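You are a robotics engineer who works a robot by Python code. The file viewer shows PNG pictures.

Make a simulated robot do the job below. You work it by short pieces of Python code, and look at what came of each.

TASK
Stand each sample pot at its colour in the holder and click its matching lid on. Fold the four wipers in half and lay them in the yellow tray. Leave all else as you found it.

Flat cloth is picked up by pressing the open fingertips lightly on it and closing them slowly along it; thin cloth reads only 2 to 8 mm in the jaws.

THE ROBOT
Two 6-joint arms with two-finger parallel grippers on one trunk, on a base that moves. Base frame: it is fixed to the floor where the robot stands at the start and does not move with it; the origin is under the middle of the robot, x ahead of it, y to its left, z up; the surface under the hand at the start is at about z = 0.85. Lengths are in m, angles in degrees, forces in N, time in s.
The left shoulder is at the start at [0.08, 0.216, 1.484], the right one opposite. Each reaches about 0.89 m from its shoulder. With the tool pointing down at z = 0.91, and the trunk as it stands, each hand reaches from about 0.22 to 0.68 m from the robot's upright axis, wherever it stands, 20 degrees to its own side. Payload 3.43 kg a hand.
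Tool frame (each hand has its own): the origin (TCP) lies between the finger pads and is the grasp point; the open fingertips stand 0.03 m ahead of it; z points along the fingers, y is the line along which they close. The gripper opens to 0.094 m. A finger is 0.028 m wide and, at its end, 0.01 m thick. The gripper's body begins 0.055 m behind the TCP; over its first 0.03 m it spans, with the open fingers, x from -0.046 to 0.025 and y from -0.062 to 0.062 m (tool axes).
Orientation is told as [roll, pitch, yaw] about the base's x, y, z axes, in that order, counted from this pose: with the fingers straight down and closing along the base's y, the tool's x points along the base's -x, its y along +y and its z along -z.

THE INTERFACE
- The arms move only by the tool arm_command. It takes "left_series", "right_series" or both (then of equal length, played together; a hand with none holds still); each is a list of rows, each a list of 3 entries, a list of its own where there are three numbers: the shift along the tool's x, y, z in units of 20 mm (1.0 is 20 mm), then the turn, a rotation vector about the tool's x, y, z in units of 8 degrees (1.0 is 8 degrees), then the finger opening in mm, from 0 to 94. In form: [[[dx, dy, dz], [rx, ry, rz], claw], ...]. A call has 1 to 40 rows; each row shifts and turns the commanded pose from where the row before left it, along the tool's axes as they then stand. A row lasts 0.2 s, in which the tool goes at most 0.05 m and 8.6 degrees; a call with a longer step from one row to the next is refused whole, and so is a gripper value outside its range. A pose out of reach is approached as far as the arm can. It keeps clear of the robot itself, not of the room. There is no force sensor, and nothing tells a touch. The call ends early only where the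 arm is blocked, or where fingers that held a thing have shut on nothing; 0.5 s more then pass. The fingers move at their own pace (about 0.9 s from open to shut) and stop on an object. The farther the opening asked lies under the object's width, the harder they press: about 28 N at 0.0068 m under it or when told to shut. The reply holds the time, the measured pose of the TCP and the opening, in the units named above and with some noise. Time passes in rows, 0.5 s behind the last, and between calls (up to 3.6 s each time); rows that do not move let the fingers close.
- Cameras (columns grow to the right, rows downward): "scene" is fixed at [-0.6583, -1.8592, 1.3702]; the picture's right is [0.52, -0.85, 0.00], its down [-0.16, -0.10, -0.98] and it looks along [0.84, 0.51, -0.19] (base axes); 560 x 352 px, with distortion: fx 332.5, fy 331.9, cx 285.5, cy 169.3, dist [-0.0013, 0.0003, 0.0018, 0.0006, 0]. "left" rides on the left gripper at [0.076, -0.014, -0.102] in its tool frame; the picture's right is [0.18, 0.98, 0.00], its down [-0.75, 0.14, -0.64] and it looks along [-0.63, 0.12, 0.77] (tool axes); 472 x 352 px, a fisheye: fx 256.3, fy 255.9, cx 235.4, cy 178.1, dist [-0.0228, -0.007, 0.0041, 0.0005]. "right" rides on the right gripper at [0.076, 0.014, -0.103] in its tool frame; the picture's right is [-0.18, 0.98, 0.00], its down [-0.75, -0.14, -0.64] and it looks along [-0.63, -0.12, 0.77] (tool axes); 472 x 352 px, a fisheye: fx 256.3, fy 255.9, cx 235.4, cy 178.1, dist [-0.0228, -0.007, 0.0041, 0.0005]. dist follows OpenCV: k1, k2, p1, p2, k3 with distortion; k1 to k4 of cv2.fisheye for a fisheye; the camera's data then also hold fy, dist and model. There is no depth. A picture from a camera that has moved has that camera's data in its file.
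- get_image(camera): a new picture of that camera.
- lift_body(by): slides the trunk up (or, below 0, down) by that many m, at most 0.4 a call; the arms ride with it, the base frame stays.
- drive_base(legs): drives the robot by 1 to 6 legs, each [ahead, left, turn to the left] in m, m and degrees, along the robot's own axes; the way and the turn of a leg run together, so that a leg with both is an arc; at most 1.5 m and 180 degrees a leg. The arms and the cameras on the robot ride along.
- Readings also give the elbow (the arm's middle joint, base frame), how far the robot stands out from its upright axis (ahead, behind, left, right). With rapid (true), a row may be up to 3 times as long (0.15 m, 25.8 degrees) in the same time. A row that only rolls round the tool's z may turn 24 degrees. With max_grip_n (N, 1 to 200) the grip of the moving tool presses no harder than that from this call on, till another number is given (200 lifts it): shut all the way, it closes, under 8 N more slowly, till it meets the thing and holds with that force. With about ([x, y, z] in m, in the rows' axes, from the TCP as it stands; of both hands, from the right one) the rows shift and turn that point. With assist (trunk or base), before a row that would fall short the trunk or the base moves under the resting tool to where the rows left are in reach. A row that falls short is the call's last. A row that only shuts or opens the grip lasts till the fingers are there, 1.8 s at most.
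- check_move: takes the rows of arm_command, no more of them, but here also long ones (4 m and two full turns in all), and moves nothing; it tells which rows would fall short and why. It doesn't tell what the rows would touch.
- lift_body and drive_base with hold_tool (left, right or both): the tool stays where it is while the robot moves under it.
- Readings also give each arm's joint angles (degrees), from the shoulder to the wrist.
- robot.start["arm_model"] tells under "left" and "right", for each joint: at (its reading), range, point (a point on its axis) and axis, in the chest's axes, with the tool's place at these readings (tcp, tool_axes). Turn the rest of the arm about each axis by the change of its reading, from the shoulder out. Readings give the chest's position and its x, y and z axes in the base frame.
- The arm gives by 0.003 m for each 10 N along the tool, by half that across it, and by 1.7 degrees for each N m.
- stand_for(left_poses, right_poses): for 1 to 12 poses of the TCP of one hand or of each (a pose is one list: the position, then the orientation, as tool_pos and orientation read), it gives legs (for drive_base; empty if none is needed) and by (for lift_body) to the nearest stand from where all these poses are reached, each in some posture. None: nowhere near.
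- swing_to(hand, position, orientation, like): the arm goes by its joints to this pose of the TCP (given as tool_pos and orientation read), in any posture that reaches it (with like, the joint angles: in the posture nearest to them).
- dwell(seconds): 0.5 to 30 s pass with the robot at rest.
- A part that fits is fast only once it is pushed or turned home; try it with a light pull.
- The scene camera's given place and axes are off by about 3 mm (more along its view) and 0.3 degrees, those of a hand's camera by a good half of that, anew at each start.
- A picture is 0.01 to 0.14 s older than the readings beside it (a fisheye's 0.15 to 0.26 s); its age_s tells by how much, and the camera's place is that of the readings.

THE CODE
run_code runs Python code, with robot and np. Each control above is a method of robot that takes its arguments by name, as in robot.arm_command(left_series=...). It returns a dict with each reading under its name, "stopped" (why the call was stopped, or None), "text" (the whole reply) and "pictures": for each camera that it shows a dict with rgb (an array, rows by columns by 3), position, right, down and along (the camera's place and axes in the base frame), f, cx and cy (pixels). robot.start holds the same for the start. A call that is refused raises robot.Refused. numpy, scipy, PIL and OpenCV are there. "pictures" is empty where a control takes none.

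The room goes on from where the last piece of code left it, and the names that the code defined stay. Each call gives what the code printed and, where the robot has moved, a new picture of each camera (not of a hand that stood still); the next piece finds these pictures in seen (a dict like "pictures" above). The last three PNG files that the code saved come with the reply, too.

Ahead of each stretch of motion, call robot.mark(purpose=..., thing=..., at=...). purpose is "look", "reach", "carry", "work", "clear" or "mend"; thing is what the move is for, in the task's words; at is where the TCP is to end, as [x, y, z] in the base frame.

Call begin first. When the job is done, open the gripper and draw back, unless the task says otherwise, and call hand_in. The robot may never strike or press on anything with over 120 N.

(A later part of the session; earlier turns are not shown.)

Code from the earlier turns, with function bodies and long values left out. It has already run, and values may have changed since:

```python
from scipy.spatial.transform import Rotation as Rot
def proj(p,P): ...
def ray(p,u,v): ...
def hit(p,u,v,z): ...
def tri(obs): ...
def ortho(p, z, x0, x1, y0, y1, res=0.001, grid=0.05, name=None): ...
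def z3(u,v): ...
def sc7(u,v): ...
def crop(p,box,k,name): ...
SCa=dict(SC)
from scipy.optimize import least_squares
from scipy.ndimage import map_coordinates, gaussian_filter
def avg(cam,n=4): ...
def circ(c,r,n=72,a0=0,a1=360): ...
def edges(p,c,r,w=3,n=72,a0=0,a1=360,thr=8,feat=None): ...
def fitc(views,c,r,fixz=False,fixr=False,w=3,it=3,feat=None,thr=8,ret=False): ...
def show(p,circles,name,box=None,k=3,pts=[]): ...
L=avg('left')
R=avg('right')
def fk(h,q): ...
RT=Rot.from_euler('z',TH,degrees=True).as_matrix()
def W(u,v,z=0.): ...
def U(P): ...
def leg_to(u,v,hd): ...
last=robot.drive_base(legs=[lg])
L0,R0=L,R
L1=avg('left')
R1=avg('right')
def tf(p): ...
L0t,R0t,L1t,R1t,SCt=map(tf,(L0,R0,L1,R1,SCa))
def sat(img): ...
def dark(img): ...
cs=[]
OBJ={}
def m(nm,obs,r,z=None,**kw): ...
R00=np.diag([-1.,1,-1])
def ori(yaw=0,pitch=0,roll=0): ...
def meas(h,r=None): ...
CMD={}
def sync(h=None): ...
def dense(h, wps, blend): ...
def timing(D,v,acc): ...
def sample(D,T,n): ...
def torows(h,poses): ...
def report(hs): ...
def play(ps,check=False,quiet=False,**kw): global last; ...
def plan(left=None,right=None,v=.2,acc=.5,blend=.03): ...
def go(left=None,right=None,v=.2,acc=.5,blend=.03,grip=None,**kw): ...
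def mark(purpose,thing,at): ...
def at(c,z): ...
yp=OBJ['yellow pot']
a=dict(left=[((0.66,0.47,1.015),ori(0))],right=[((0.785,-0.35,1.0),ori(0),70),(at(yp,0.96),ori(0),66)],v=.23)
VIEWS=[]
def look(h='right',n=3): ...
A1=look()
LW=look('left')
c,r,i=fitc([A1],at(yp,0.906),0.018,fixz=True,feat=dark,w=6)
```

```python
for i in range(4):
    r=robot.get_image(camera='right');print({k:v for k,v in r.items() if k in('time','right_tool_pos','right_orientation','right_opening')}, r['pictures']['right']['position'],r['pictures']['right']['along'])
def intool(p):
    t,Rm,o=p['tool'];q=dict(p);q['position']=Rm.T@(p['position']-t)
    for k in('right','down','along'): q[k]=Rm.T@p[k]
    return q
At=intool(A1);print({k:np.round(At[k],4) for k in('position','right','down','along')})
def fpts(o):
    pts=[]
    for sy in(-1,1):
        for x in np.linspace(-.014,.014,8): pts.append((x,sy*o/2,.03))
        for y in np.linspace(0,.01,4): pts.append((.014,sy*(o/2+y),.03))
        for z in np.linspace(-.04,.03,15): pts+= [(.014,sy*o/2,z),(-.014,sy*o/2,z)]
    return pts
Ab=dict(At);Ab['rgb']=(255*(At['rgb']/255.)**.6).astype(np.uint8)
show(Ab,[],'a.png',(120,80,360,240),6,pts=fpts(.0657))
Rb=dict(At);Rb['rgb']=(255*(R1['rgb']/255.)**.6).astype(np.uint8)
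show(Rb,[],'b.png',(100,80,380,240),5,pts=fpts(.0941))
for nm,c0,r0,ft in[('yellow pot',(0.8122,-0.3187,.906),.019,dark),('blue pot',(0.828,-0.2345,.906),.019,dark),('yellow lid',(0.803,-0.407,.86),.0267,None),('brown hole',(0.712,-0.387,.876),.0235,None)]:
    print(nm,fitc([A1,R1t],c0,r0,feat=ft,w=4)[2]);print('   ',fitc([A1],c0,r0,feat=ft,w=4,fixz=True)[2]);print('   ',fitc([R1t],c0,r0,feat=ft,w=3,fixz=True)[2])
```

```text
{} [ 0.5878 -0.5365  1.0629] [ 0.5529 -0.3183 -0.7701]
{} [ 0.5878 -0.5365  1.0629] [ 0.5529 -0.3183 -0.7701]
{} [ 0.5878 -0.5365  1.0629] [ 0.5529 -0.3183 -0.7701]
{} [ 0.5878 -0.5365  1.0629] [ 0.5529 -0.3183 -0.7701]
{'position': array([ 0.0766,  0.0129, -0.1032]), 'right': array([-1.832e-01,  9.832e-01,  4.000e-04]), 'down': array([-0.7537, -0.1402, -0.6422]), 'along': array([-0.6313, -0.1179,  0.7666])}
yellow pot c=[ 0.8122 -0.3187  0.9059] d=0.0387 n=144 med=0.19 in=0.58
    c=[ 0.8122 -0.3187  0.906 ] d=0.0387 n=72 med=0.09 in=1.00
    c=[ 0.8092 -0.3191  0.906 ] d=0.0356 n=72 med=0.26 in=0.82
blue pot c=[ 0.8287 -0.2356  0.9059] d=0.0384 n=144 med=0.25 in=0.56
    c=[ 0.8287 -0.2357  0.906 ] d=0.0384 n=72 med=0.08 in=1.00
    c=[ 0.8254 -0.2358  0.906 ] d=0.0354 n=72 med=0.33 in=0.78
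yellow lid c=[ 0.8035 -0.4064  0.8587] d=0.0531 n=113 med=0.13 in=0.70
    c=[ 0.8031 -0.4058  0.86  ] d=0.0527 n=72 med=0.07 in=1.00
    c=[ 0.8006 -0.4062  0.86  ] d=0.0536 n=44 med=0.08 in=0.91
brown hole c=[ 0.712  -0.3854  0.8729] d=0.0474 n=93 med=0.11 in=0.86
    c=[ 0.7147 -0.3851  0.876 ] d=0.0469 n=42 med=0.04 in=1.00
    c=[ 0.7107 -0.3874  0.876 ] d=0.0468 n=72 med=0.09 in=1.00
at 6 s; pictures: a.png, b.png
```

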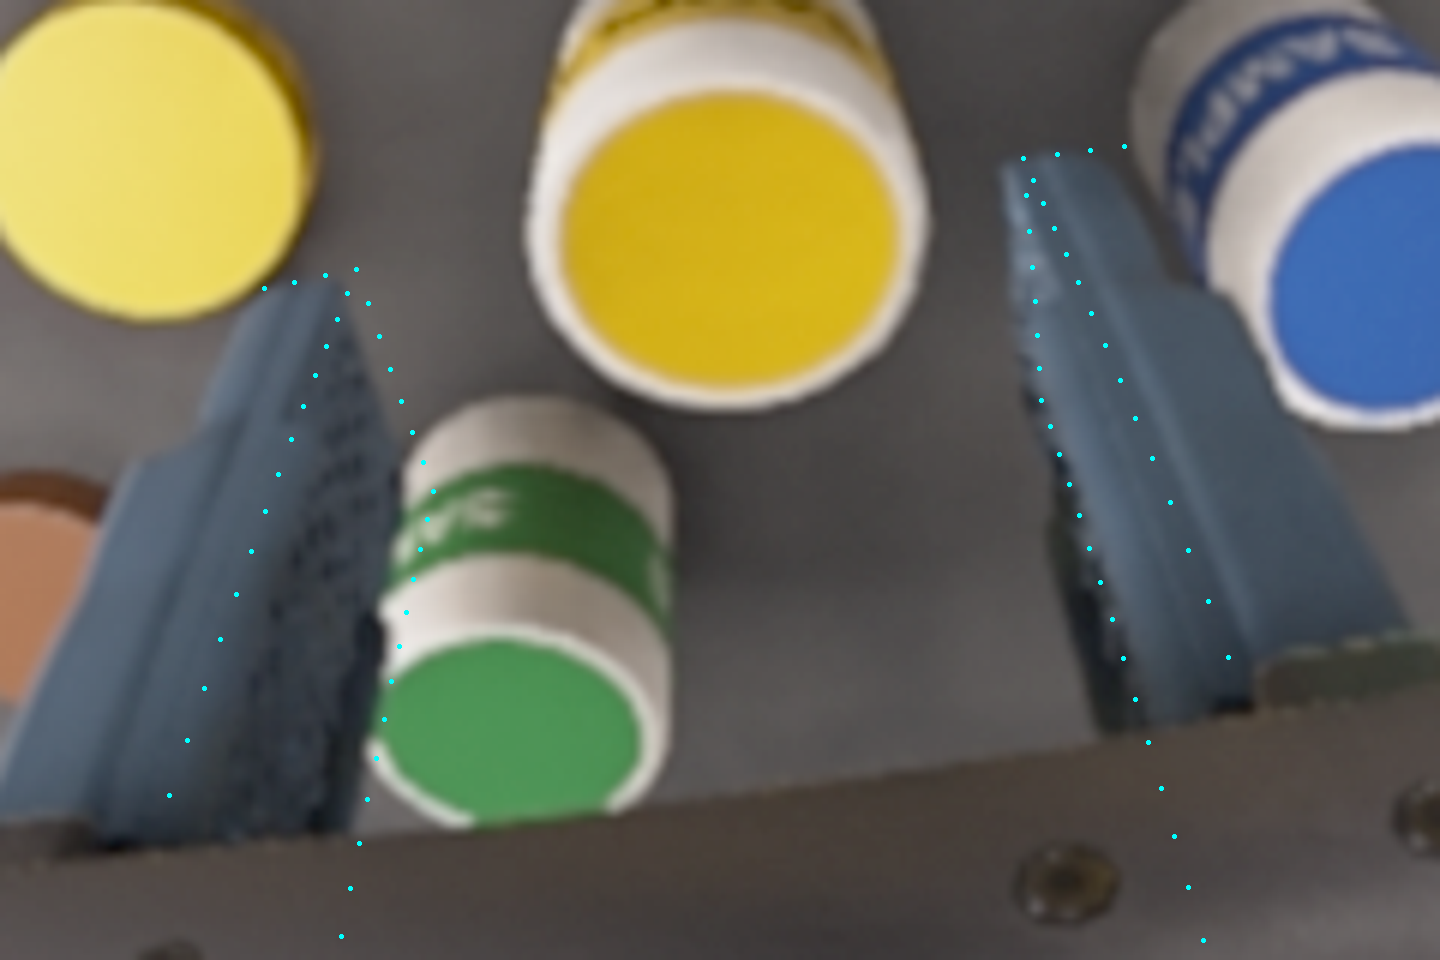

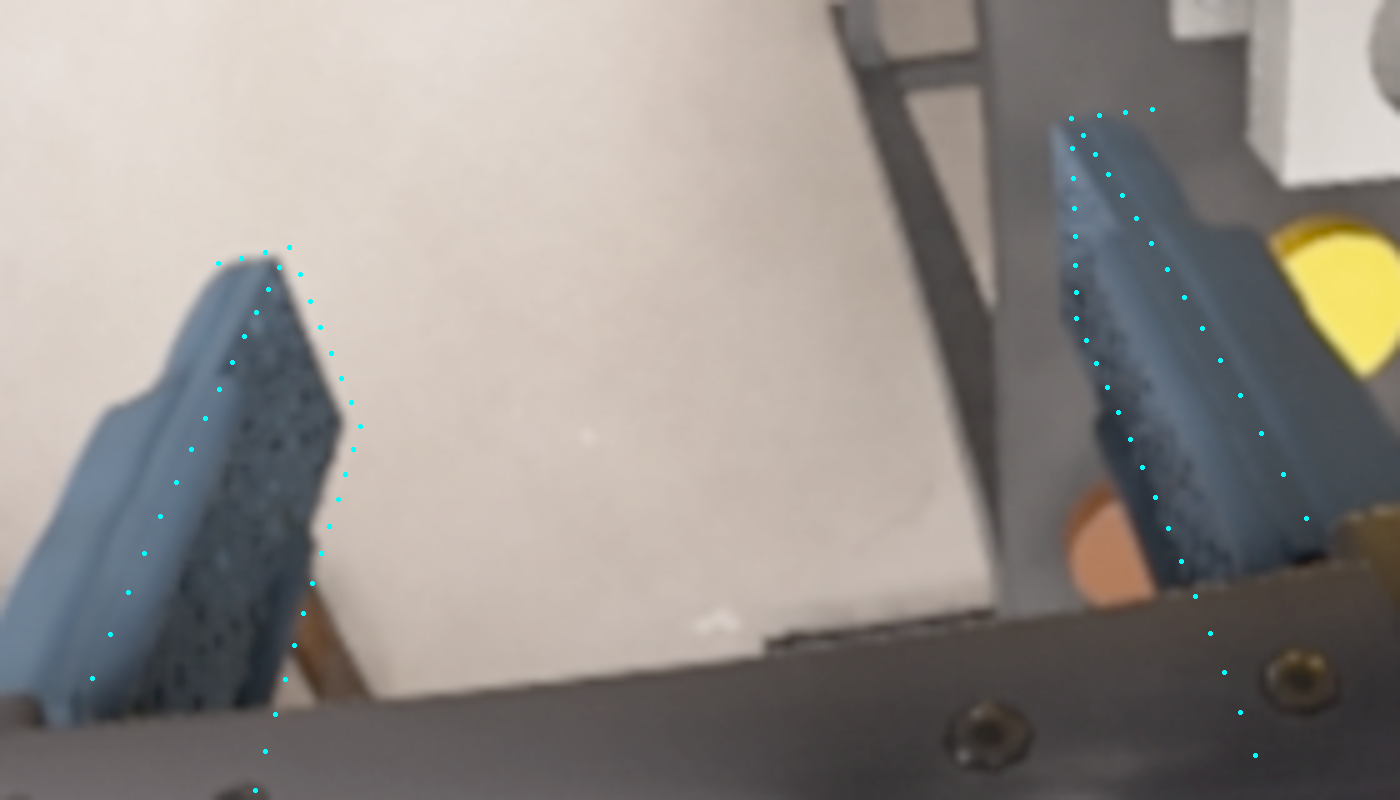

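```python
def orth(M):
    u,_,vt=np.linalg.svd(M);return u@vt
RC={'right':orth(np.array([[-0.1840,0.9829,0.0],[-0.7544,-0.1413,-0.6411],[-0.6301,-0.1180,0.7675]]).T),
    'left':orth(np.array([[0.1840,0.9829,0.0],[-0.7544,0.1413,-0.6411],[-0.6301,0.1180,0.7675]]).T)}
PC={'right':np.array([.0762,.0142,-.1025]),'left':np.array([.0762,-.0142,-.1025])}
CAL={'right':np.zeros(6),'left':np.zeros(6)}
def toolof(p,h):
    Rc=orth(np.stack([p['right'],p['down'],p['along']],1));Rm=Rc@RC[h].T
    return p['position']-Rm@PC[h],Rm
def withpose(p,h,t,Rm,cal=None):
    cal=CAL[h] if cal is None else cal
    q=dict(p);Rc=Rm@Rot.from_rotvec(cal[3:]).as_matrix()@RC[h]
    q['position']=t+Rm@(PC[h]+cal[:3]);q['right'],q['down'],q['along']=Rc.T;q['t']=t;q['R']=Rm;q['h']=h
    return q
def fix(p,h): return withpose(p,h,*toolof(p,h))
def intool(p): return withpose(p,p['h'],np.zeros(3),np.eye(3))
for p,h in((A1,'right'),(LW,'left')):
    t,Rm=toolof(p,h);print(h,np.round((t-CMD[h][0])*1000,2),np.round(Rot.from_matrix(Rm@R00.T).as_euler('xyz',degrees=True),2))
obs=[((.014,.03285,.03),(120+1004/6-.5,80+162/6-.5)),((.014,-.03285,.03),(120+334/6-.5,80+275/6-.5)),((-.014,-.03285,.03),(120+400/6-.5,80+460/6-.5)),
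     ((.014,.04705,.03),(100+1053/5-.5,80+122/5-.5)),((.014,-.04705,.03),(100+275/5-.5,80+255/5-.5)),((-.014,-.04705,.03),(100+342/5-.5,80+425/5-.5)),((-.014,.04705,.03),(100+1060/5-.5,80+322/5-.5))]
def rs(x):
    q=withpose(A1,'right',np.zeros(3),np.eye(3),x)
    return np.r_[np.concatenate([(proj(q,np.array(P))-uv)/.7 for P,uv in obs]),x[:3]/.0012,x[3:]/np.radians(.15)]
f=least_squares(rs,np.zeros(6),x_scale=.001);print(np.round(f.x[:3]*1000,2),np.round(np.degrees(f.x[3:]),2),np.round(rs(f.x)*.7,1))
CAL['right']=f.x
A1f=fix(A1,'right')
for nm,c0,r0,ft in[('yellow pot',(0.8122,-0.3187,.906),.019,dark),('blue pot',(0.828,-0.2345,.906),.019,dark),('green pot',(0.888,-0.364,.906),.019,dark),('yellow lid',(0.803,-0.407,.86),.0267,None),('red lid',(0.839,-0.123,.86),.0267,None),('brown hole',(0.712,-0.387,.876),.0235,None)]:
    c,r,i=fitc([A1f],c0,r0,feat=ft,w=5,fixz=True);print(nm,i);OBJ[nm]=c
for nm,c0,r0,ft in[('yellow lid',(0.803,-0.407,.86),.0267,None),('brown hole',(0.712,-0.387,.876),.0235,None),('blue hole',(0.712,-0.305,.876),.0235,None)]:
    print(nm,fitc([fix(R1t,'right')],c0,r0,feat=ft,w=3,fixz=True)[2])
```

```text
right [ 0.94 -1.89  0.09] [0.07 0.22 0.25]
left [ 1.08 -1.33  0.29] [-0.08 -0.01 -0.09]
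[ 0.1   0.97 -0.85] [ 0.08 -0.09 -0.22] [-0.8 -0.6  0.  -1.1  2.   5.1 -0.1 -0.8 -0.6 -1.7  0.3  0.1 -0.4 -0.6
  0.1  0.6 -0.5  0.4 -0.4 -1. ]
yellow pot c=[ 0.8129 -0.3177  0.906 ] d=0.0389 n=72 med=0.08 in=1.00
blue pot c=[ 0.8291 -0.2341  0.906 ] d=0.0386 n=72 med=0.07 in=1.00
green pot c=[ 0.8851 -0.362   0.906 ] d=0.0383 n=55 med=0.14 in=0.98
yellow lid c=[ 0.804  -0.4054  0.86  ] d=0.0530 n=72 med=0.07 in=1.00
red lid c=[ 0.838 -0.125  0.86 ] d=0.0529 n=72 med=0.08 in=1.00
brown hole c=[ 0.7151 -0.3849  0.876 ] d=0.0472 n=42 med=0.05 in=1.00
yellow lid c=[ 0.8011 -0.4043  0.86  ] d=0.0539 n=44 med=0.09 in=0.91
brown hole c=[ 0.7107 -0.3858  0.876 ] d=0.0469 n=72 med=0.09 in=1.00
blue hole c=[ 0.7104 -0.3048  0.876 ] d=0.0466 n=72 med=0.08 in=1.00
at 6 s; pictures: none, as the robot has not moved
```

```python
def look(h='right',n=3):
    p=fix(tf(avg(h,n)),h);p['cmd']=CMD[h][0].copy();VIEWS.append((h,p))
    print(h,'cam-derived minus cmd',np.round((p['t']-CMD[h][0])*1000,2),np.round(Rot.from_matrix(p['R']@R00.T).as_euler('xyz',degrees=True),2))
    return p
CMD['right'][0]=A1f['t'].copy();CMD['left'][0]=toolof(LW,'left')[0]
yp=OBJ['yellow pot']
mark('reach','yellow sample pot',at(yp,0.915))
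go(right=[(at(yp,0.945),),(at(yp,0.915),)],v=.1,grip=0)
G1=look()
c,r,i=fitc([G1],at(yp,0.906),0.0194,fixz=True,feat=dark,w=5);print(i,c-G1['t'])
print(fitc([G1,A1f],at(yp,0.906),0.0194,feat=dark,w=5)[2])
for nm,r0,ft in[('blue pot',.0194,dark),('yellow lid',.0265,None),('red lid',.0265,None)]:
    print(nm,fitc([G1,A1f],OBJ[nm],r0,feat=ft,w=4)[2])
show(G1,[(c,r),(at(c,0.906),0.022),(at(c,0.849),0.022)],'a.png')
```

```text
right: p=[ 0.8128 -0.3158  0.9146] err_mm=[-0.1  1.9 -0.4] rpy=[-0.1  0.1  0.2] open=44.9 chest z 1.4843 t 8.8
right cam-derived minus cmd [-0.35  0.73  0.38] [-0.16  0.04  0.27]
c=[ 0.8129 -0.3169  0.906 ] d=0.0388 n=69 med=0.09 in=1.00 [ 3.66211545e-04  4.24509114e-05 -9.38447898e-03]
c=[ 0.8135 -0.3174  0.905 ] d=0.0391 n=144 med=0.22 in=1.00
blue pot c=[ 0.8287 -0.2343  0.9065] d=0.0385 n=144 med=0.13 in=1.00
yellow lid c=[ 0.8049 -0.4064  0.8577] d=0.0536 n=144 med=0.09 in=1.00
red lid c=[ 0.8381 -0.1248  0.8597] d=0.0529 n=144 med=0.09 in=1.00
at 9 s; pictures: scene, right, a.png
```

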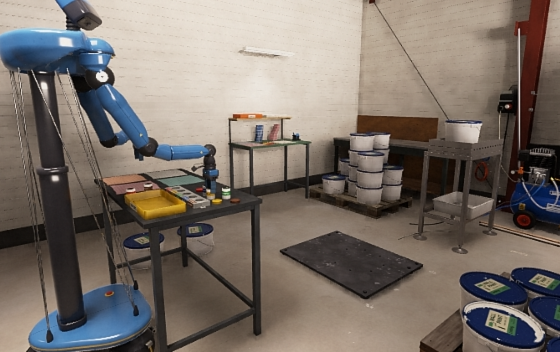

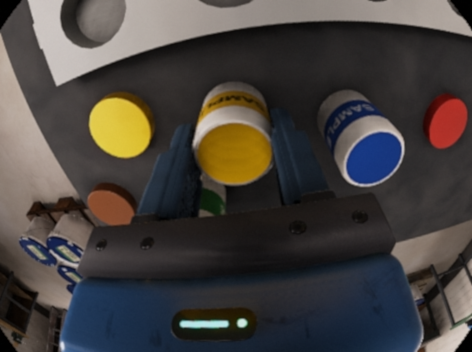

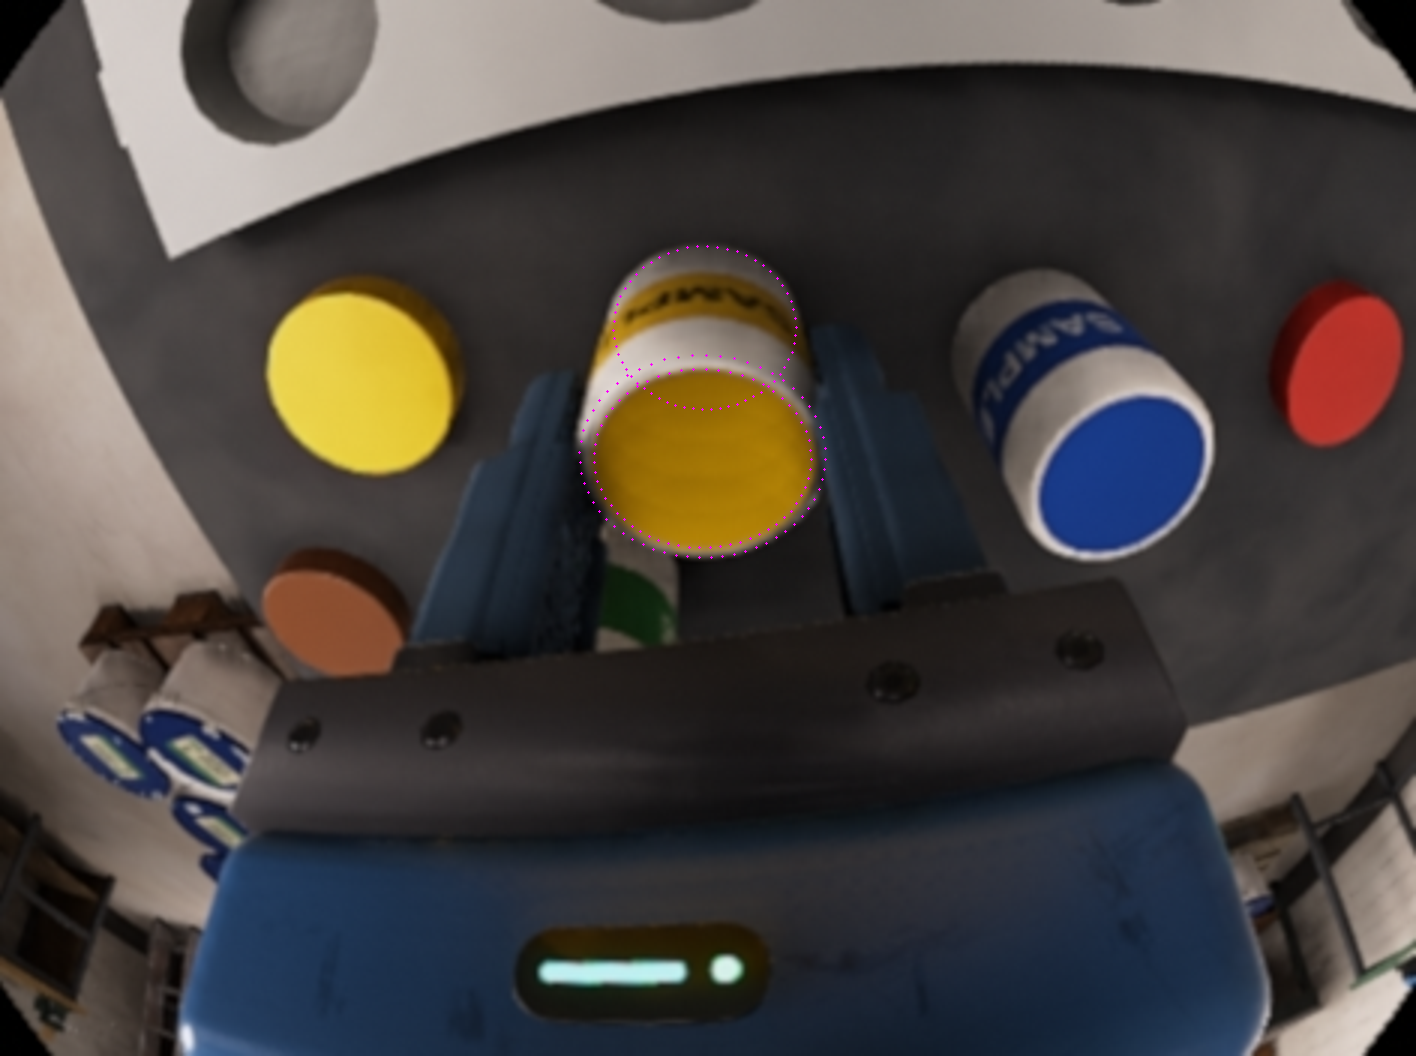

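```python
HOLE={'red':(0.7135,-0.0575),'yellow':(0.7135,-0.1395),'green':(0.7135,-0.2215),'blue':(0.7135,-0.3035),'brown':(0.7135,-0.3855)}
h=HOLE['yellow']
mark('carry','yellow sample pot',at(h,0.917))
go(right=[(at(yp,0.98),),(at(h,0.98),),(at(h,0.955),)],v=.18,blend=.035)
H1=look()
HF={}
for k in HOLE:
    try:
        c,r,i=fitc([H1 if k!='yellow' else (H1,110,250)],at(HOLE[k],0.875),0.0237,fixz=True,fixr=k=='yellow',w=4);print(k,i);HF[k]=(c,r)
    except Exception as e: print(k,e)
pc=H1['t']+[0,0,-.0094]
c,r,i=fitc([H1],pc,0.0194,fixz=True,feat=dark,w=5);print(i,c-H1['t'])
show(H1,list(HF.values())+[(c,r),(c-[0,0,.057],0.0225)],'a.png')
```

```text
right: p=[ 0.7136 -0.1381  0.9543] err_mm=[ 0.1  1.4 -0.7] rpy=[-0.1  0.1  0.2] open=44.9 chest z 1.4843 t 11.2
right cam-derived minus cmd [-0.32  0.23  0.14] [-0.2   0.08  0.25]
red c=[ 0.7138 -0.0595  0.875 ] d=0.0465 n=72 med=0.07 in=1.00
yellow c=[ 0.7145 -0.1394  0.875 ] d=0.0474 n=66 med=0.10 in=0.86
green c=[ 0.714  -0.2195  0.875 ] d=0.0465 n=72 med=0.08 in=1.00
blue c=[ 0.7142 -0.2997  0.875 ] d=0.0463 n=72 med=0.11 in=1.00
brown c=[ 0.7144 -0.3799  0.875 ] d=0.0459 n=72 med=0.09 in=1.00
c=[ 0.7135 -0.1392  0.9457] d=0.0387 n=67 med=0.09 in=1.00 [ 3.57756203e-04  6.97576824e-05 -9.40000000e-03]
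at 11 s; pictures: scene, right, a.png
```

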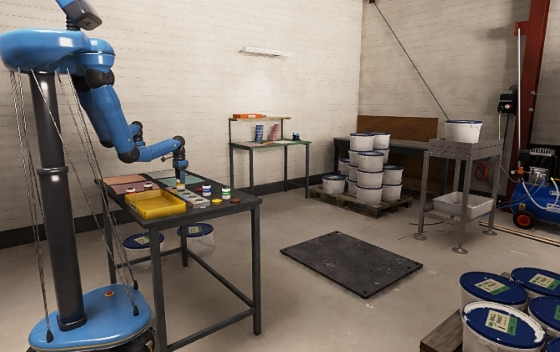

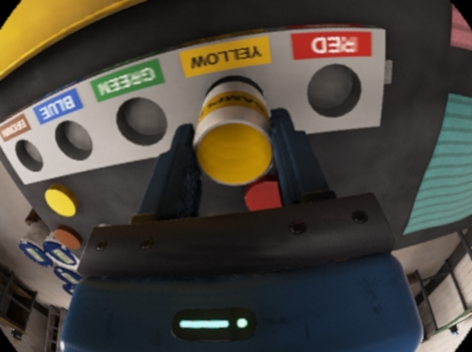

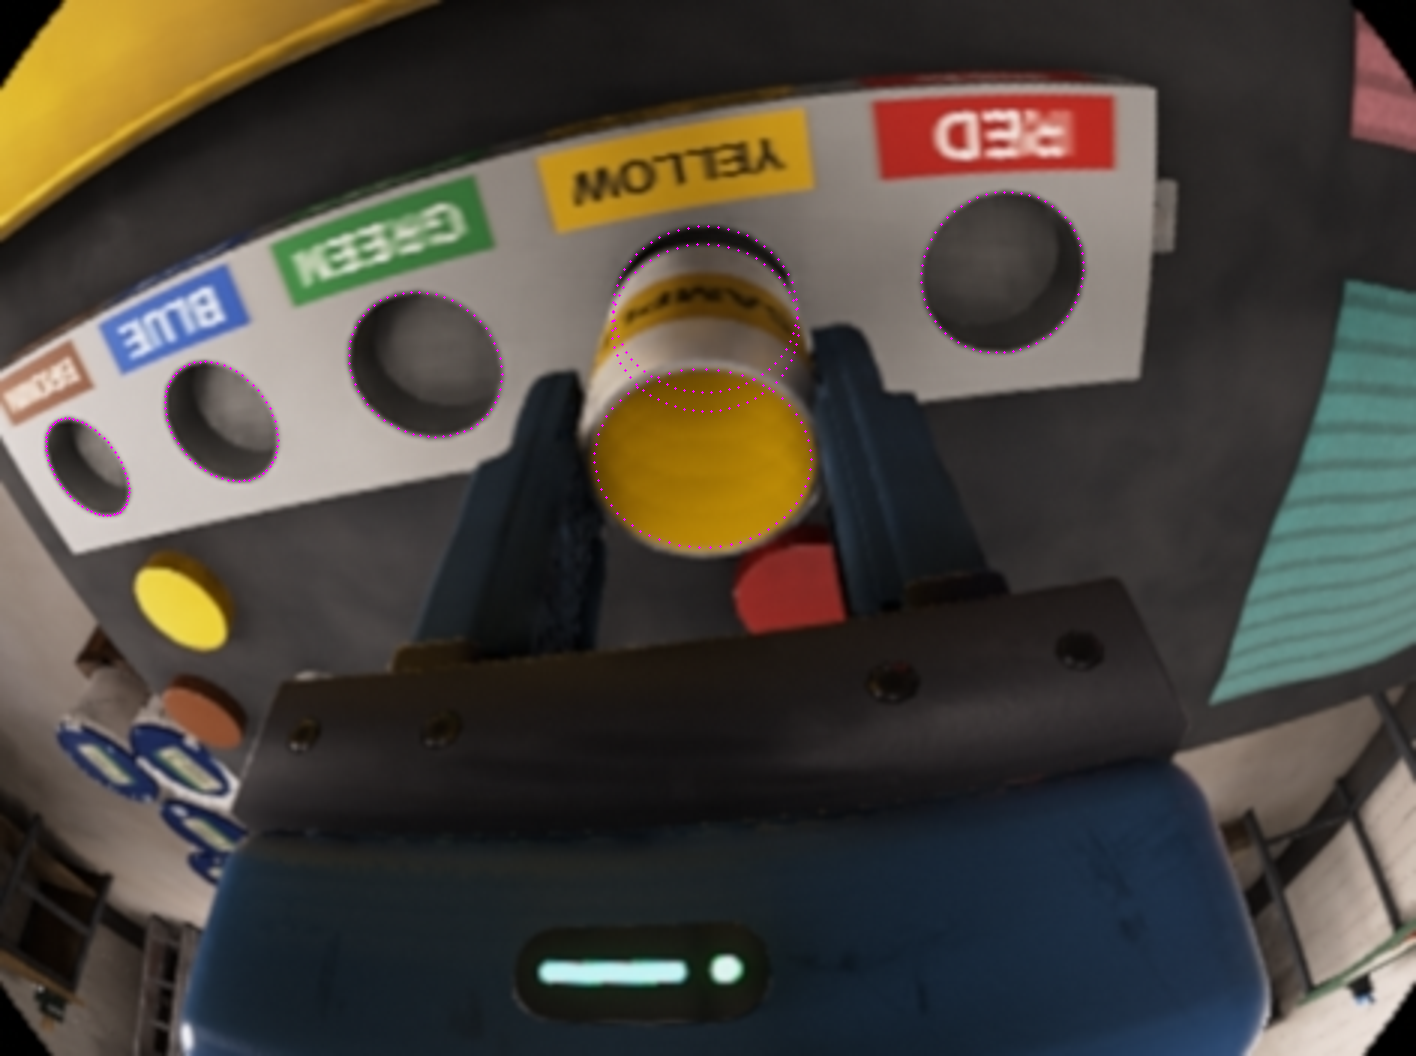

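```python
PTS=[] # (view, name, uv)
def addobs(p,nm,c,r,feat=None,w=5,minn=40,**kw):
    try: c2,r2,i=fitc([p],c,r,fixz=True,feat=feat,w=w,**kw)
    except Exception as e: print(nm,'fail');return None
    n=int(i.split('n=')[1].split()[0]);ins=float(i.split('in=')[1])
    ok=n*ins>=minn and ins>.8
    print(nm,i,'' if ok else 'REJ')
    if ok: PTS.append((p,nm,proj(p,c2)))
    return c2
R1f=fix(R1t,'right')
for p,names in((R1f,['brown hole','blue hole','yellow lid']),(A1f,['brown hole','yellow lid','red lid','blue pot','green pot']),(G1,['brown hole','yellow lid','red lid','blue pot','brown lid']),(H1,['brown hole','blue hole','green hole','red hole','yellow lid','brown lid'])):
    for nm in names:
        c=at(HOLE[nm.split()[0]],0.873) if 'hole' in nm else OBJ[nm]
        if nm=='brown lid': c=np.array([0.886,-0.46,0.858])
        if nm=='yellow lid': c=np.array([0.804,-0.405,0.858])
        addobs(p,nm,c,{'hole':.0237,'lid':.0267,'pot':.0194}[nm.split()[1]],feat=dark if 'pot' in nm else None,w=3.5,minn=35)
obs=[o for i,o in enumerate(obs) if i!=2] if len(obs)==7 else obs
def bundle(sp=.0005,sr=.08,verbose=True):
    vs=[];[vs.append(p) for p,_,_ in PTS if not any(p is q for q in vs)]
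    names=sorted({n for _,n,_ in PTS});kinds=sorted({n.split()[1] for n in names})
    z0={'hole':.873,'lid':.858,'pot':.906,'set':.908}
    x0=np.r_[CAL['right'],[z0[k] for k in kinds],np.concatenate([[hit(p,*uv,z0[n.split()[1]])[:2] for p,m_,uv in PTS if m_==n][0] for n in names]),np.zeros(6*len(vs))]
    nk=len(kinds);nn=len(names)
    def P3(x,n): j=names.index(n);return np.r_[x[6+nk+2*j:8+nk+2*j],x[6+kinds.index(n.split()[1])]]
    def rs(x):
        cal=x[:6];d=x[6+nk+2*nn:].reshape(-1,6);o=[]
        qs=[withpose(p,'right',p['t']+e[:3],Rot.from_rotvec(e[3:]).as_matrix()@p['R'],cal) for p,e in zip(vs,d)]
        for p,n,uv in PTS:
            q=qs[[i for i,w_ in enumerate(vs) if w_ is p][0]];o.append((proj(q,P3(x,n))-uv)/.25)
        q=withpose(A1,'right',np.zeros(3),np.eye(3),cal)
        o+=[(proj(q,np.array(P))-uv)/1. for P,uv in obs]
        return np.r_[np.concatenate(o),cal[:3]/.0012,cal[3:]/np.radians(.2),(d[:,:3]/sp).ravel(),(d[:,3:]/np.radians(sr)).ravel()]
    f=least_squares(rs,x0,x_scale=.001,loss='soft_l1');x=f.x
    sd=np.sqrt(np.diag(np.linalg.inv(f.jac.T@f.jac)))
    if verbose:
        print('cal',np.round(x[:3]*1000,2),np.round(np.degrees(x[3:6]),2),'cost',f.cost)
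        print({k:(round(x[6+i],4),round(sd[6+i],4)) for i,k in enumerate(kinds)})
        for n in names: print(n,np.round(P3(x,n),4))
        d=x[6+nk+2*nn:].reshape(-1,6);print(np.round(np.c_[d[:,:3]*1000,np.degrees(d[:,3:])],2))
        print(np.round(rs(x)[:2*len(PTS)]*.25,1))
    return x[:6],{n:P3(x,n) for n in names}
cal,BP=bundle()
```

```text
brown hole c=[ 0.712 -0.384  0.873] d=0.0474 n=72 med=0.09 in=1.00 
blue hole c=[ 0.7117 -0.302   0.873 ] d=0.0471 n=72 med=0.08 in=1.00 
yellow lid c=[ 0.8025 -0.4033  0.858 ] d=0.0542 n=44 med=0.09 in=0.91 
brown hole c=[ 0.7148 -0.3861  0.873 ] d=0.0479 n=42 med=0.05 in=1.00 
yellow lid c=[ 0.8047 -0.4064  0.858 ] d=0.0535 n=72 med=0.07 in=1.00 
red lid c=[ 0.838 -0.125  0.86 ] d=0.0529 n=72 med=0.08 in=1.00 
blue pot c=[ 0.8291 -0.2341  0.906 ] d=0.0386 n=72 med=0.07 in=1.00 
green pot c=[ 0.8851 -0.362   0.906 ] d=0.0383 n=55 med=0.14 in=0.98 
brown hole c=[ 0.7148 -0.3858  0.873 ] d=0.0481 n=43 med=0.07 in=1.00 
yellow lid c=[ 0.8049 -0.4062  0.858 ] d=0.0535 n=72 med=0.06 in=1.00 
red lid c=[ 0.8378 -0.125   0.86  ] d=0.0527 n=72 med=0.10 in=1.00 
blue pot c=[ 0.829  -0.2338  0.906 ] d=0.0387 n=72 med=0.11 in=1.00 
brown lid c=[ 0.8867 -0.4594  0.858 ] d=0.0532 n=71 med=0.26 in=0.66 REJ
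brown hole c=[ 0.7152 -0.3827  0.873 ] d=0.0464 n=72 med=0.09 in=1.00 
blue hole c=[ 0.715  -0.3016  0.873 ] d=0.0468 n=72 med=0.11 in=1.00 
green hole c=[ 0.7149 -0.2206  0.873 ] d=0.0470 n=72 med=0.08 in=1.00 
red hole c=[ 0.7146 -0.0588  0.873 ] d=0.0470 n=72 med=0.07 in=1.00 
yellow lid c=[ 0.8042 -0.4036  0.858 ] d=0.0535 n=72 med=0.18 in=0.94 
brown lid c=[ 0.8844 -0.4553  0.858 ] d=0.0529 n=65 med=0.30 in=0.65 REJ
cal [ 0.49  1.65 -0.03] [ 0.2  -0.2   0.21] cost 6.39534649438681
{'hole': (np.float64(0.8721), np.float64(0.001)), 'lid': (np.float64(0.8582), np.float64(0.0011)), 'pot': (np.float64(0.9049), np.float64(0.0021))}
blue hole [ 0.7143 -0.3032  0.8721]
blue pot [ 0.8294 -0.2339  0.9049]
brown hole [ 0.7139 -0.3852  0.8721]
green hole [ 0.7147 -0.2215  0.8721]
green pot [ 0.8849 -0.3625  0.9049]
red hole [ 0.7153 -0.059   0.8721]
red lid [ 0.8395 -0.1246  0.8582]
yellow lid [ 0.8034 -0.4057  0.8582]
[[ 0.31 -0.25 -0.03 -0.01 -0.01 -0.04]
 [-0.22  0.44 -0.16  0.01  0.   -0.  ]
 [-0.15 -0.01 -0.17  0.02  0.   -0.03]
 [ 0.09 -0.09  0.46 -0.05 -0.02  0.03]]
[-0.1  0.1  0.1  0.1 -0.1 -0.1  0.  -0.   0.  -0.  -0.   0.   0.1 -0.
  0.  -0.   0.  -0.  -0.  -0.1  0.  -0.  -0.   0.  -0.1 -0.1 -0.1 -0.
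  0.  -0.  -0.  -0.   0.1  0.3]
at 11 s; pictures: none, as the robot has not moved
```

```python
CAL['right']=cal
def re(p): return withpose(p,p['h'],p['t'],p['R'])
ZH,ZL,ZP=0.8721,0.8582,0.905
for k in('red','green','blue','brown'): HOLE[k]=BP[k+' hole'][:2]
HOLE['yellow']=(HOLE['red']+HOLE['green'])/2
for k in BP:
    if 'hole' not in k: OBJ[k]=BP[k]
G=re(G1);H=re(H1)
c,r,i=fitc([G],at(yp,ZP),0.0194,fixz=True,feat=dark,w=5);print(i);ptool=G['R'].T@(c-G['t']);print('top in tool',ptool)
cb,rb,i=fitc([(G,125,235)],at(c,0.848),0.0225,fixz=True,fixr=True,w=4);print('bottom',i)
cb,rb,i=fitc([(G,110,250)],at(c,0.848),0.0225,fixz=True,w=4);print('bottom',i)
cH={}
for k in('red','green'):
    cH[k],r,i=fitc([H],at(HOLE[k],ZH),0.0237,fixz=True,w=4);print(k,i)
print(fitc([(H,125,235)],at(HOLE['yellow'],ZH),0.0236,fixz=True,fixr=True,w=3)[2])
print('hole',(cH['red']+cH['green'])/2,'pot top',H['t']+H['R']@ptool)
print('pot bottom',fitc([(H,125,235)],H['t']+H['R']@ptool-[0,0,.057],0.0225,fixz=True,fixr=True,w=2.5,feat=lambda im:im.mean(-1))[2])
```

```text
c=[ 0.8129 -0.3171  0.905 ] d=0.0390 n=70 med=0.09 in=0.99
top in tool [-0.00032653 -0.00010882  0.01038458]
bottom c=[ 0.8127 -0.3176  0.848 ] d=0.0450 n=72 med=0.10 in=1.00
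bottom c=[ 0.8139 -0.3177  0.848 ] d=0.0471 n=72 med=0.05 in=1.00
red c=[ 0.7151 -0.059   0.8721] d=0.0470 n=72 med=0.06 in=1.00
green c=[ 0.7143 -0.2211  0.8721] d=0.0471 n=72 med=0.09 in=1.00
c=[ 0.7148 -0.1398  0.8721] d=0.0472 n=64 med=0.05 in=0.94
hole [ 0.7146939  -0.14005424  0.8721    ] pot top [ 0.71348804 -0.13941814  0.94475804]
pot bottom c=[ 0.7131 -0.1398  0.8878] d=0.0450 n=72 med=0.07 in=1.00
at 11 s; pictures: none, as the robot has not moved
```

```python
# floor height of the holes
best=[]
for zf in np.arange(0.844,0.860,0.001):
    P=circ(at(cH['green'],zf),0.0236,30,-130,-30);uv=proj(H,P);uc=proj(H,at(cH['green'],zf));N=(uv-uc);N/=np.linalg.norm(N,axis=1)[:,None]
    g=H['rgb'].astype(float).mean(-1);f_=lambda q:map_coordinates(g,[q[:,1],q[:,0]],order=1)
    best.append((round(float((f_(uv-N*.7)-f_(uv+N*.7)).mean()),1),round(zf,3)))
print(sorted(best)[-3:]);ZF=sorted(best)[-1][1]
tgt=CMD['right'][0]+[0.0014,-0.0004,0]
zt=0.915+(ZF-0.848)-0.0007
mark('carry','yellow sample pot',at(tgt,zt))
go(right=[(at(tgt,0.948),),(at(tgt,zt),)],v=.05,blend=.004)
I1=look()
c,r,i=fitc([I1],I1['t']+I1['R']@ptool,0.0194,fixz=True,feat=dark,w=5);print(i,I1['R'].T@(c-I1['t']))
show(I1,[(at(HOLE['yellow'],ZH),.0236),(c,r)],'a.png',(130,40,350,220),6)
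```

```text
[(7.7, np.float64(0.852)), (8.8, np.float64(0.854)), (9.3, np.float64(0.853))]
right: p=[ 0.7158 -0.1383  0.9206] err_mm=[0.9 1.6 1.3] rpy=[0.  0.  0.2] open=44.9 chest z 1.4844 t 12.6
right cam-derived minus cmd [0.64 0.47 2.06] [-0.11 -0.1   0.26]
c=[ 0.7159 -0.1395  0.911 ] d=0.0389 n=68 med=0.09 in=1.00 [-3.39330709e-04 -4.64639353e-05  1.03844899e-02]
at 13 s; pictures: scene, right, a.png
```

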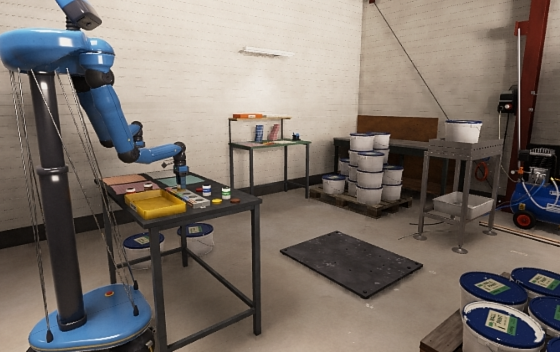

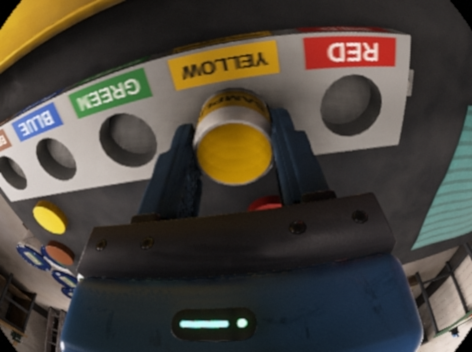

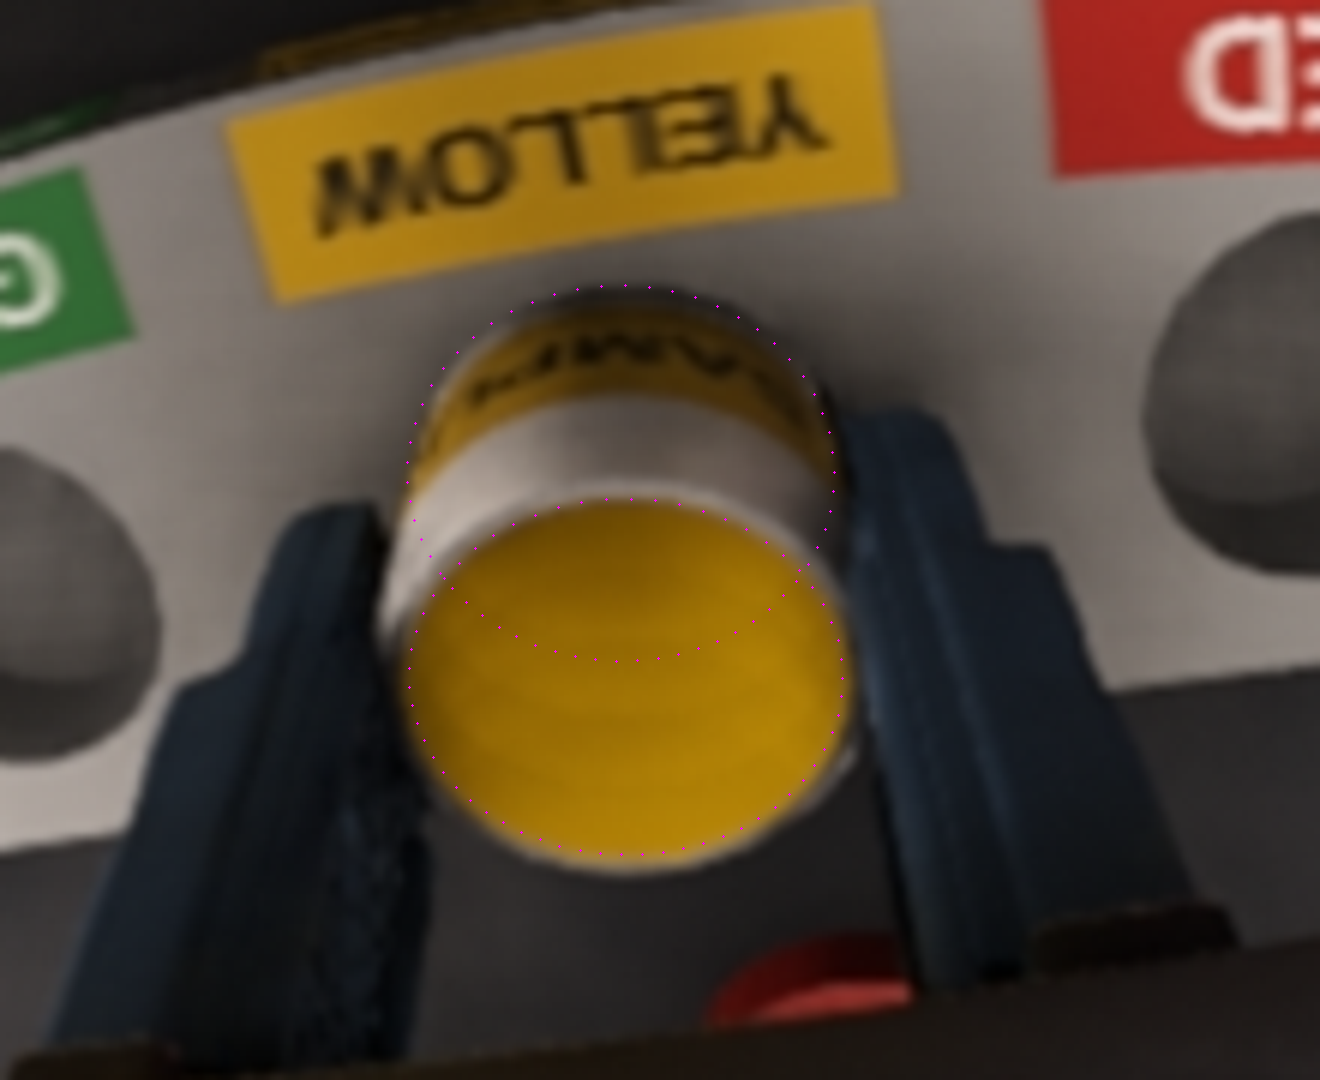

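```python
def opengrip(h,o):
    p,Rm,_=CMD[h];return [(p,Rm,o)]
def release_and(h,o,wps,**kw):
    first=opengrip(h,o);old=CMD[h][2];CMD[h][2]=o
    ps=plan(**{h:wps},**kw);CMD[h][2]=old
    ps[h]=first+ps[h];return ps
def fetch_pot(col,via=[],zc=0.975,yaw=0):
    c=OBJ[col+' pot'];p=CMD['right'][0]
    mark('clear','sample pot in the holder',at(p,0.955))
    play({'right':opengrip('right',64)},quiet=True)
    mark('reach',col+' sample pot',at(c,0.915))
    go(right=[(at(p,zc),)]+via+[(at(c,zc),ori(yaw)),(at(c,0.915),)],v=.18,blend=.025,grip=0)
def potintool(p):
    c,r,i=fitc([p],p['t']+p['R']@ptool,0.0194,fixz=True,feat=dark,w=6);pt=p['R'].T@(c-p['t']);print('pot in tool',np.round(pt*1000,1),i);return c
def over_hole(col,via=[],zc=0.985):
    h=HOLE[col];p=CMD['right'][0]
    mark('carry',col+' sample pot',at(h,0.921))
    go(right=[(at(p,zc),)]+via+[(at(h,zc),ori(0)),(at(h,0.951),)],v=.18,blend=.025)
    H=look();c=potintool(H)
    ch,r,i=fitc([(H,120,240)],at(h,ZH),0.0236,fixz=True,fixr=True,w=2.5,feat=lambda im:-im.mean(-1));print('hole',i)
    cb,rb,i=fitc([(H,120,240)],c-[0,0,.057],0.0225,fixz=True,fixr=True,w=2.5,feat=lambda im:im.mean(-1));print('bottom',i)
    print('hole-bottom mm',np.round((ch-cb)*1000,1),'hole-top',np.round((ch-c)*1000,1))
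    cs=[(ch,r),(cb,rb),(c,.0194)]
    for k in HOLE:
        if k not in FILLED and k!=col and abs(HOLE[k][1]-h[1])<.1:
            c2,r2,i=fitc([H],at(HOLE[k],ZH),0.0236,fixz=True,w=3);print(k,'hole dev',np.round((c2[:2]-HOLE[k])*1000,1),i)
    show(H,cs,'a.png',(130,40,350,220),5)
    return (ch-(cb+c)/2)[:2]
FILLED=['yellow']
fetch_pot('blue')
assert 42<last['right_opening']*1000<48
d=over_hole('blue',zc=0.975);print(d)
```

```text
right: p=[ 0.8301 -0.2324  0.9137] err_mm=[ 0.6  1.5 -1.3] rpy=[0.  0.1 0.3] open=44.9 chest z 1.4843 t 17.2
right: p=[ 0.714  -0.3019  0.9509] err_mm=[-0.2  1.3 -0.1] rpy=[0.  0.1 0.2] open=44.9 chest z 1.4843 t 19.2
right cam-derived minus cmd [-0.46  0.12  0.57] [-0.11  0.04  0.28]
pot in tool [-1.4 -0.2 10.4] c=[ 0.7152 -0.3033  0.9412] d=0.0397 n=72 med=0.08 in=1.00
hole c=[ 0.7134 -0.3037  0.8721] d=0.0472 n=72 med=0.07 in=1.00
bottom c=[ 0.714  -0.3037  0.8842] d=0.0450 n=72 med=0.11 in=1.00
hole-bottom mm [ -0.7   0.1 -12.1] hole-top [ -1.8  -0.4 -69.1]
green hole dev [-1.2 -2.1] c=[ 0.7134 -0.2236  0.8721] d=0.0467 n=72 med=0.05 in=1.00
brown hole dev [-1.1  0.8] c=[ 0.7128 -0.3844  0.8721] d=0.0468 n=72 med=0.07 in=1.00
[-0.00123153 -0.00014002]
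at 19 s; pictures: scene, right, a.png
```

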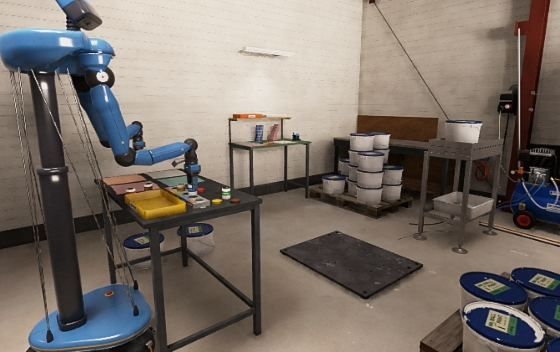

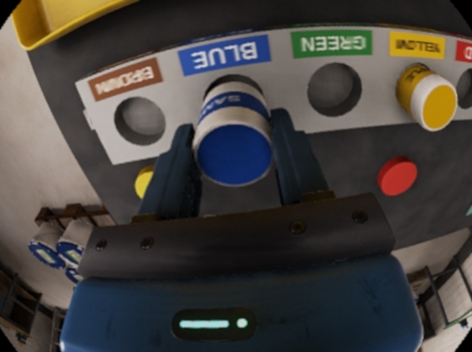

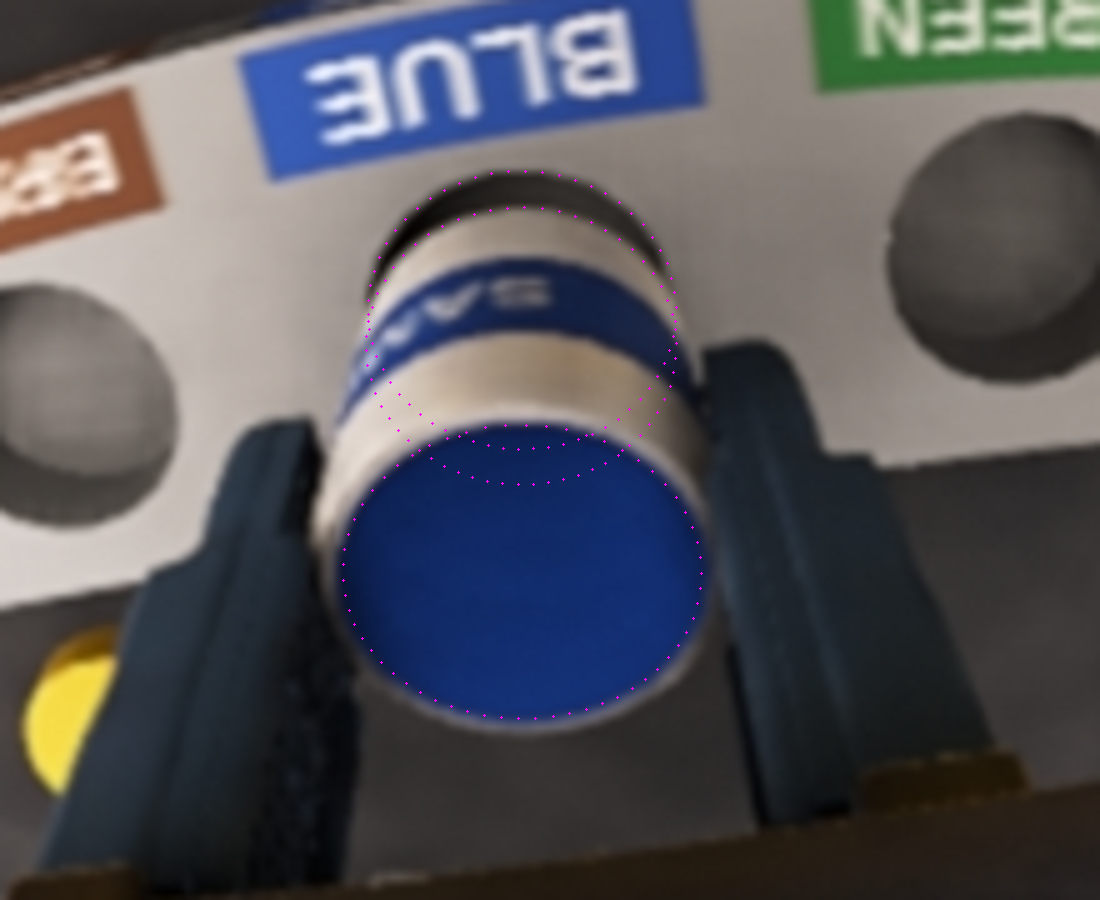

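```python
def insert(col,d,zt=0.9198):
    tgt=CMD['right'][0]+[d[0],d[1],0]
    mark('carry',col+' sample pot',at(tgt,zt))
    go(right=[(at(tgt,0.946),),(at(tgt,zt),)],v=.05,blend=.003)
    p=look();potintool(p)
    assert p['t'][2]<0.9235,'not down'
    FILLED.append(col)
insert('blue',(-0.0005,0))
c=OBJ['green pot']
go(right=[(at(CMD['right'][0],0.97),),(at(c,0.97),),(at(c,0.915),)],check=True)
```

```text
right: p=[ 0.7136 -0.3015  0.9196] err_mm=[-0.2  1.7 -0.2] rpy=[0.  0.1 0.2] open=44.9 chest z 1.4843 t 20.3
right cam-derived minus cmd [-0.55  0.64  0.59] [-0.1   0.03  0.27]
pot in tool [-1.3 -0.2 10.4] c=[ 0.7146 -0.3028  0.91  ] d=0.0397 n=72 med=0.09 in=1.00
9 rows: every row is in reach
at 20 s; pictures: scene, right
```

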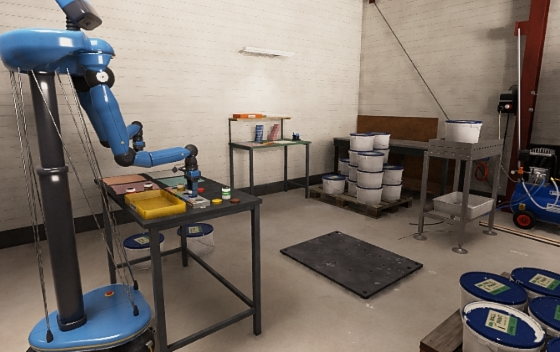

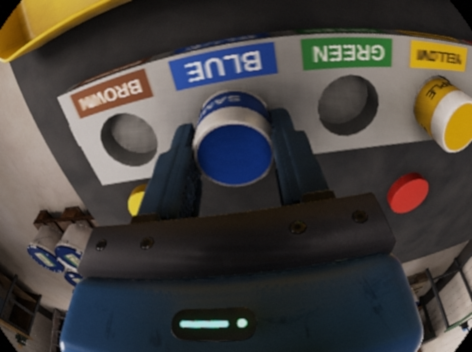

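```python
fetch_pot('green',zc=0.97)
assert 42<last['right_opening']*1000<48
GG=look();potintool(GG)
for nm,c0 in(('brown lid',(0.886,-0.459,ZL)),('yellow lid',OBJ['yellow lid'])):
    c,r,i=fitc([GG],c0,0.0267,fixz=True,w=4,feat=sat);print(nm,i)
d=over_hole('green',zc=0.987);print(d)
```

```text
right: p=[ 0.8849 -0.3604  0.9145] err_mm=[-0.   2.2 -0.5] rpy=[-0.   0.2  0.3] open=44.9 chest z 1.4843 t 24.7
right cam-derived minus cmd [-0.23  1.03  0.25] [-0.1   0.14  0.29]
pot in tool [-1.2 -0.  10.4] c=[ 0.8858 -0.3615  0.9049] d=0.0395 n=72 med=0.06 in=1.00
brown lid c=[ 0.8857 -0.4592  0.8582] d=0.0531 n=72 med=0.09 in=0.96
yellow lid c=[ 0.8039 -0.4051  0.8582] d=0.0535 n=47 med=0.05 in=1.00
right: p=[ 0.7148 -0.2193  0.9504] err_mm=[ 0.1  2.2 -0.6] rpy=[-0.   0.2  0.3] open=44.9 chest z 1.4843 t 27.4
right cam-derived minus cmd [-0.13  0.92  0.14] [-0.1   0.14  0.28]
pot in tool [-1.2 -0.1 10.4] c=[ 0.7157 -0.2207  0.9408] d=0.0394 n=62 med=0.07 in=1.00
hole c=[ 0.714  -0.2217  0.8721] d=0.0472 n=72 med=0.07 in=1.00
bottom c=[ 0.715  -0.2213  0.8838] d=0.0450 n=72 med=0.14 in=1.00
hole-bottom mm [ -1.   -0.4 -11.7] hole-top [ -1.7  -1.  -68.7]
[-0.00138546 -0.00068262]
at 27 s; pictures: scene, right, a.png
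```

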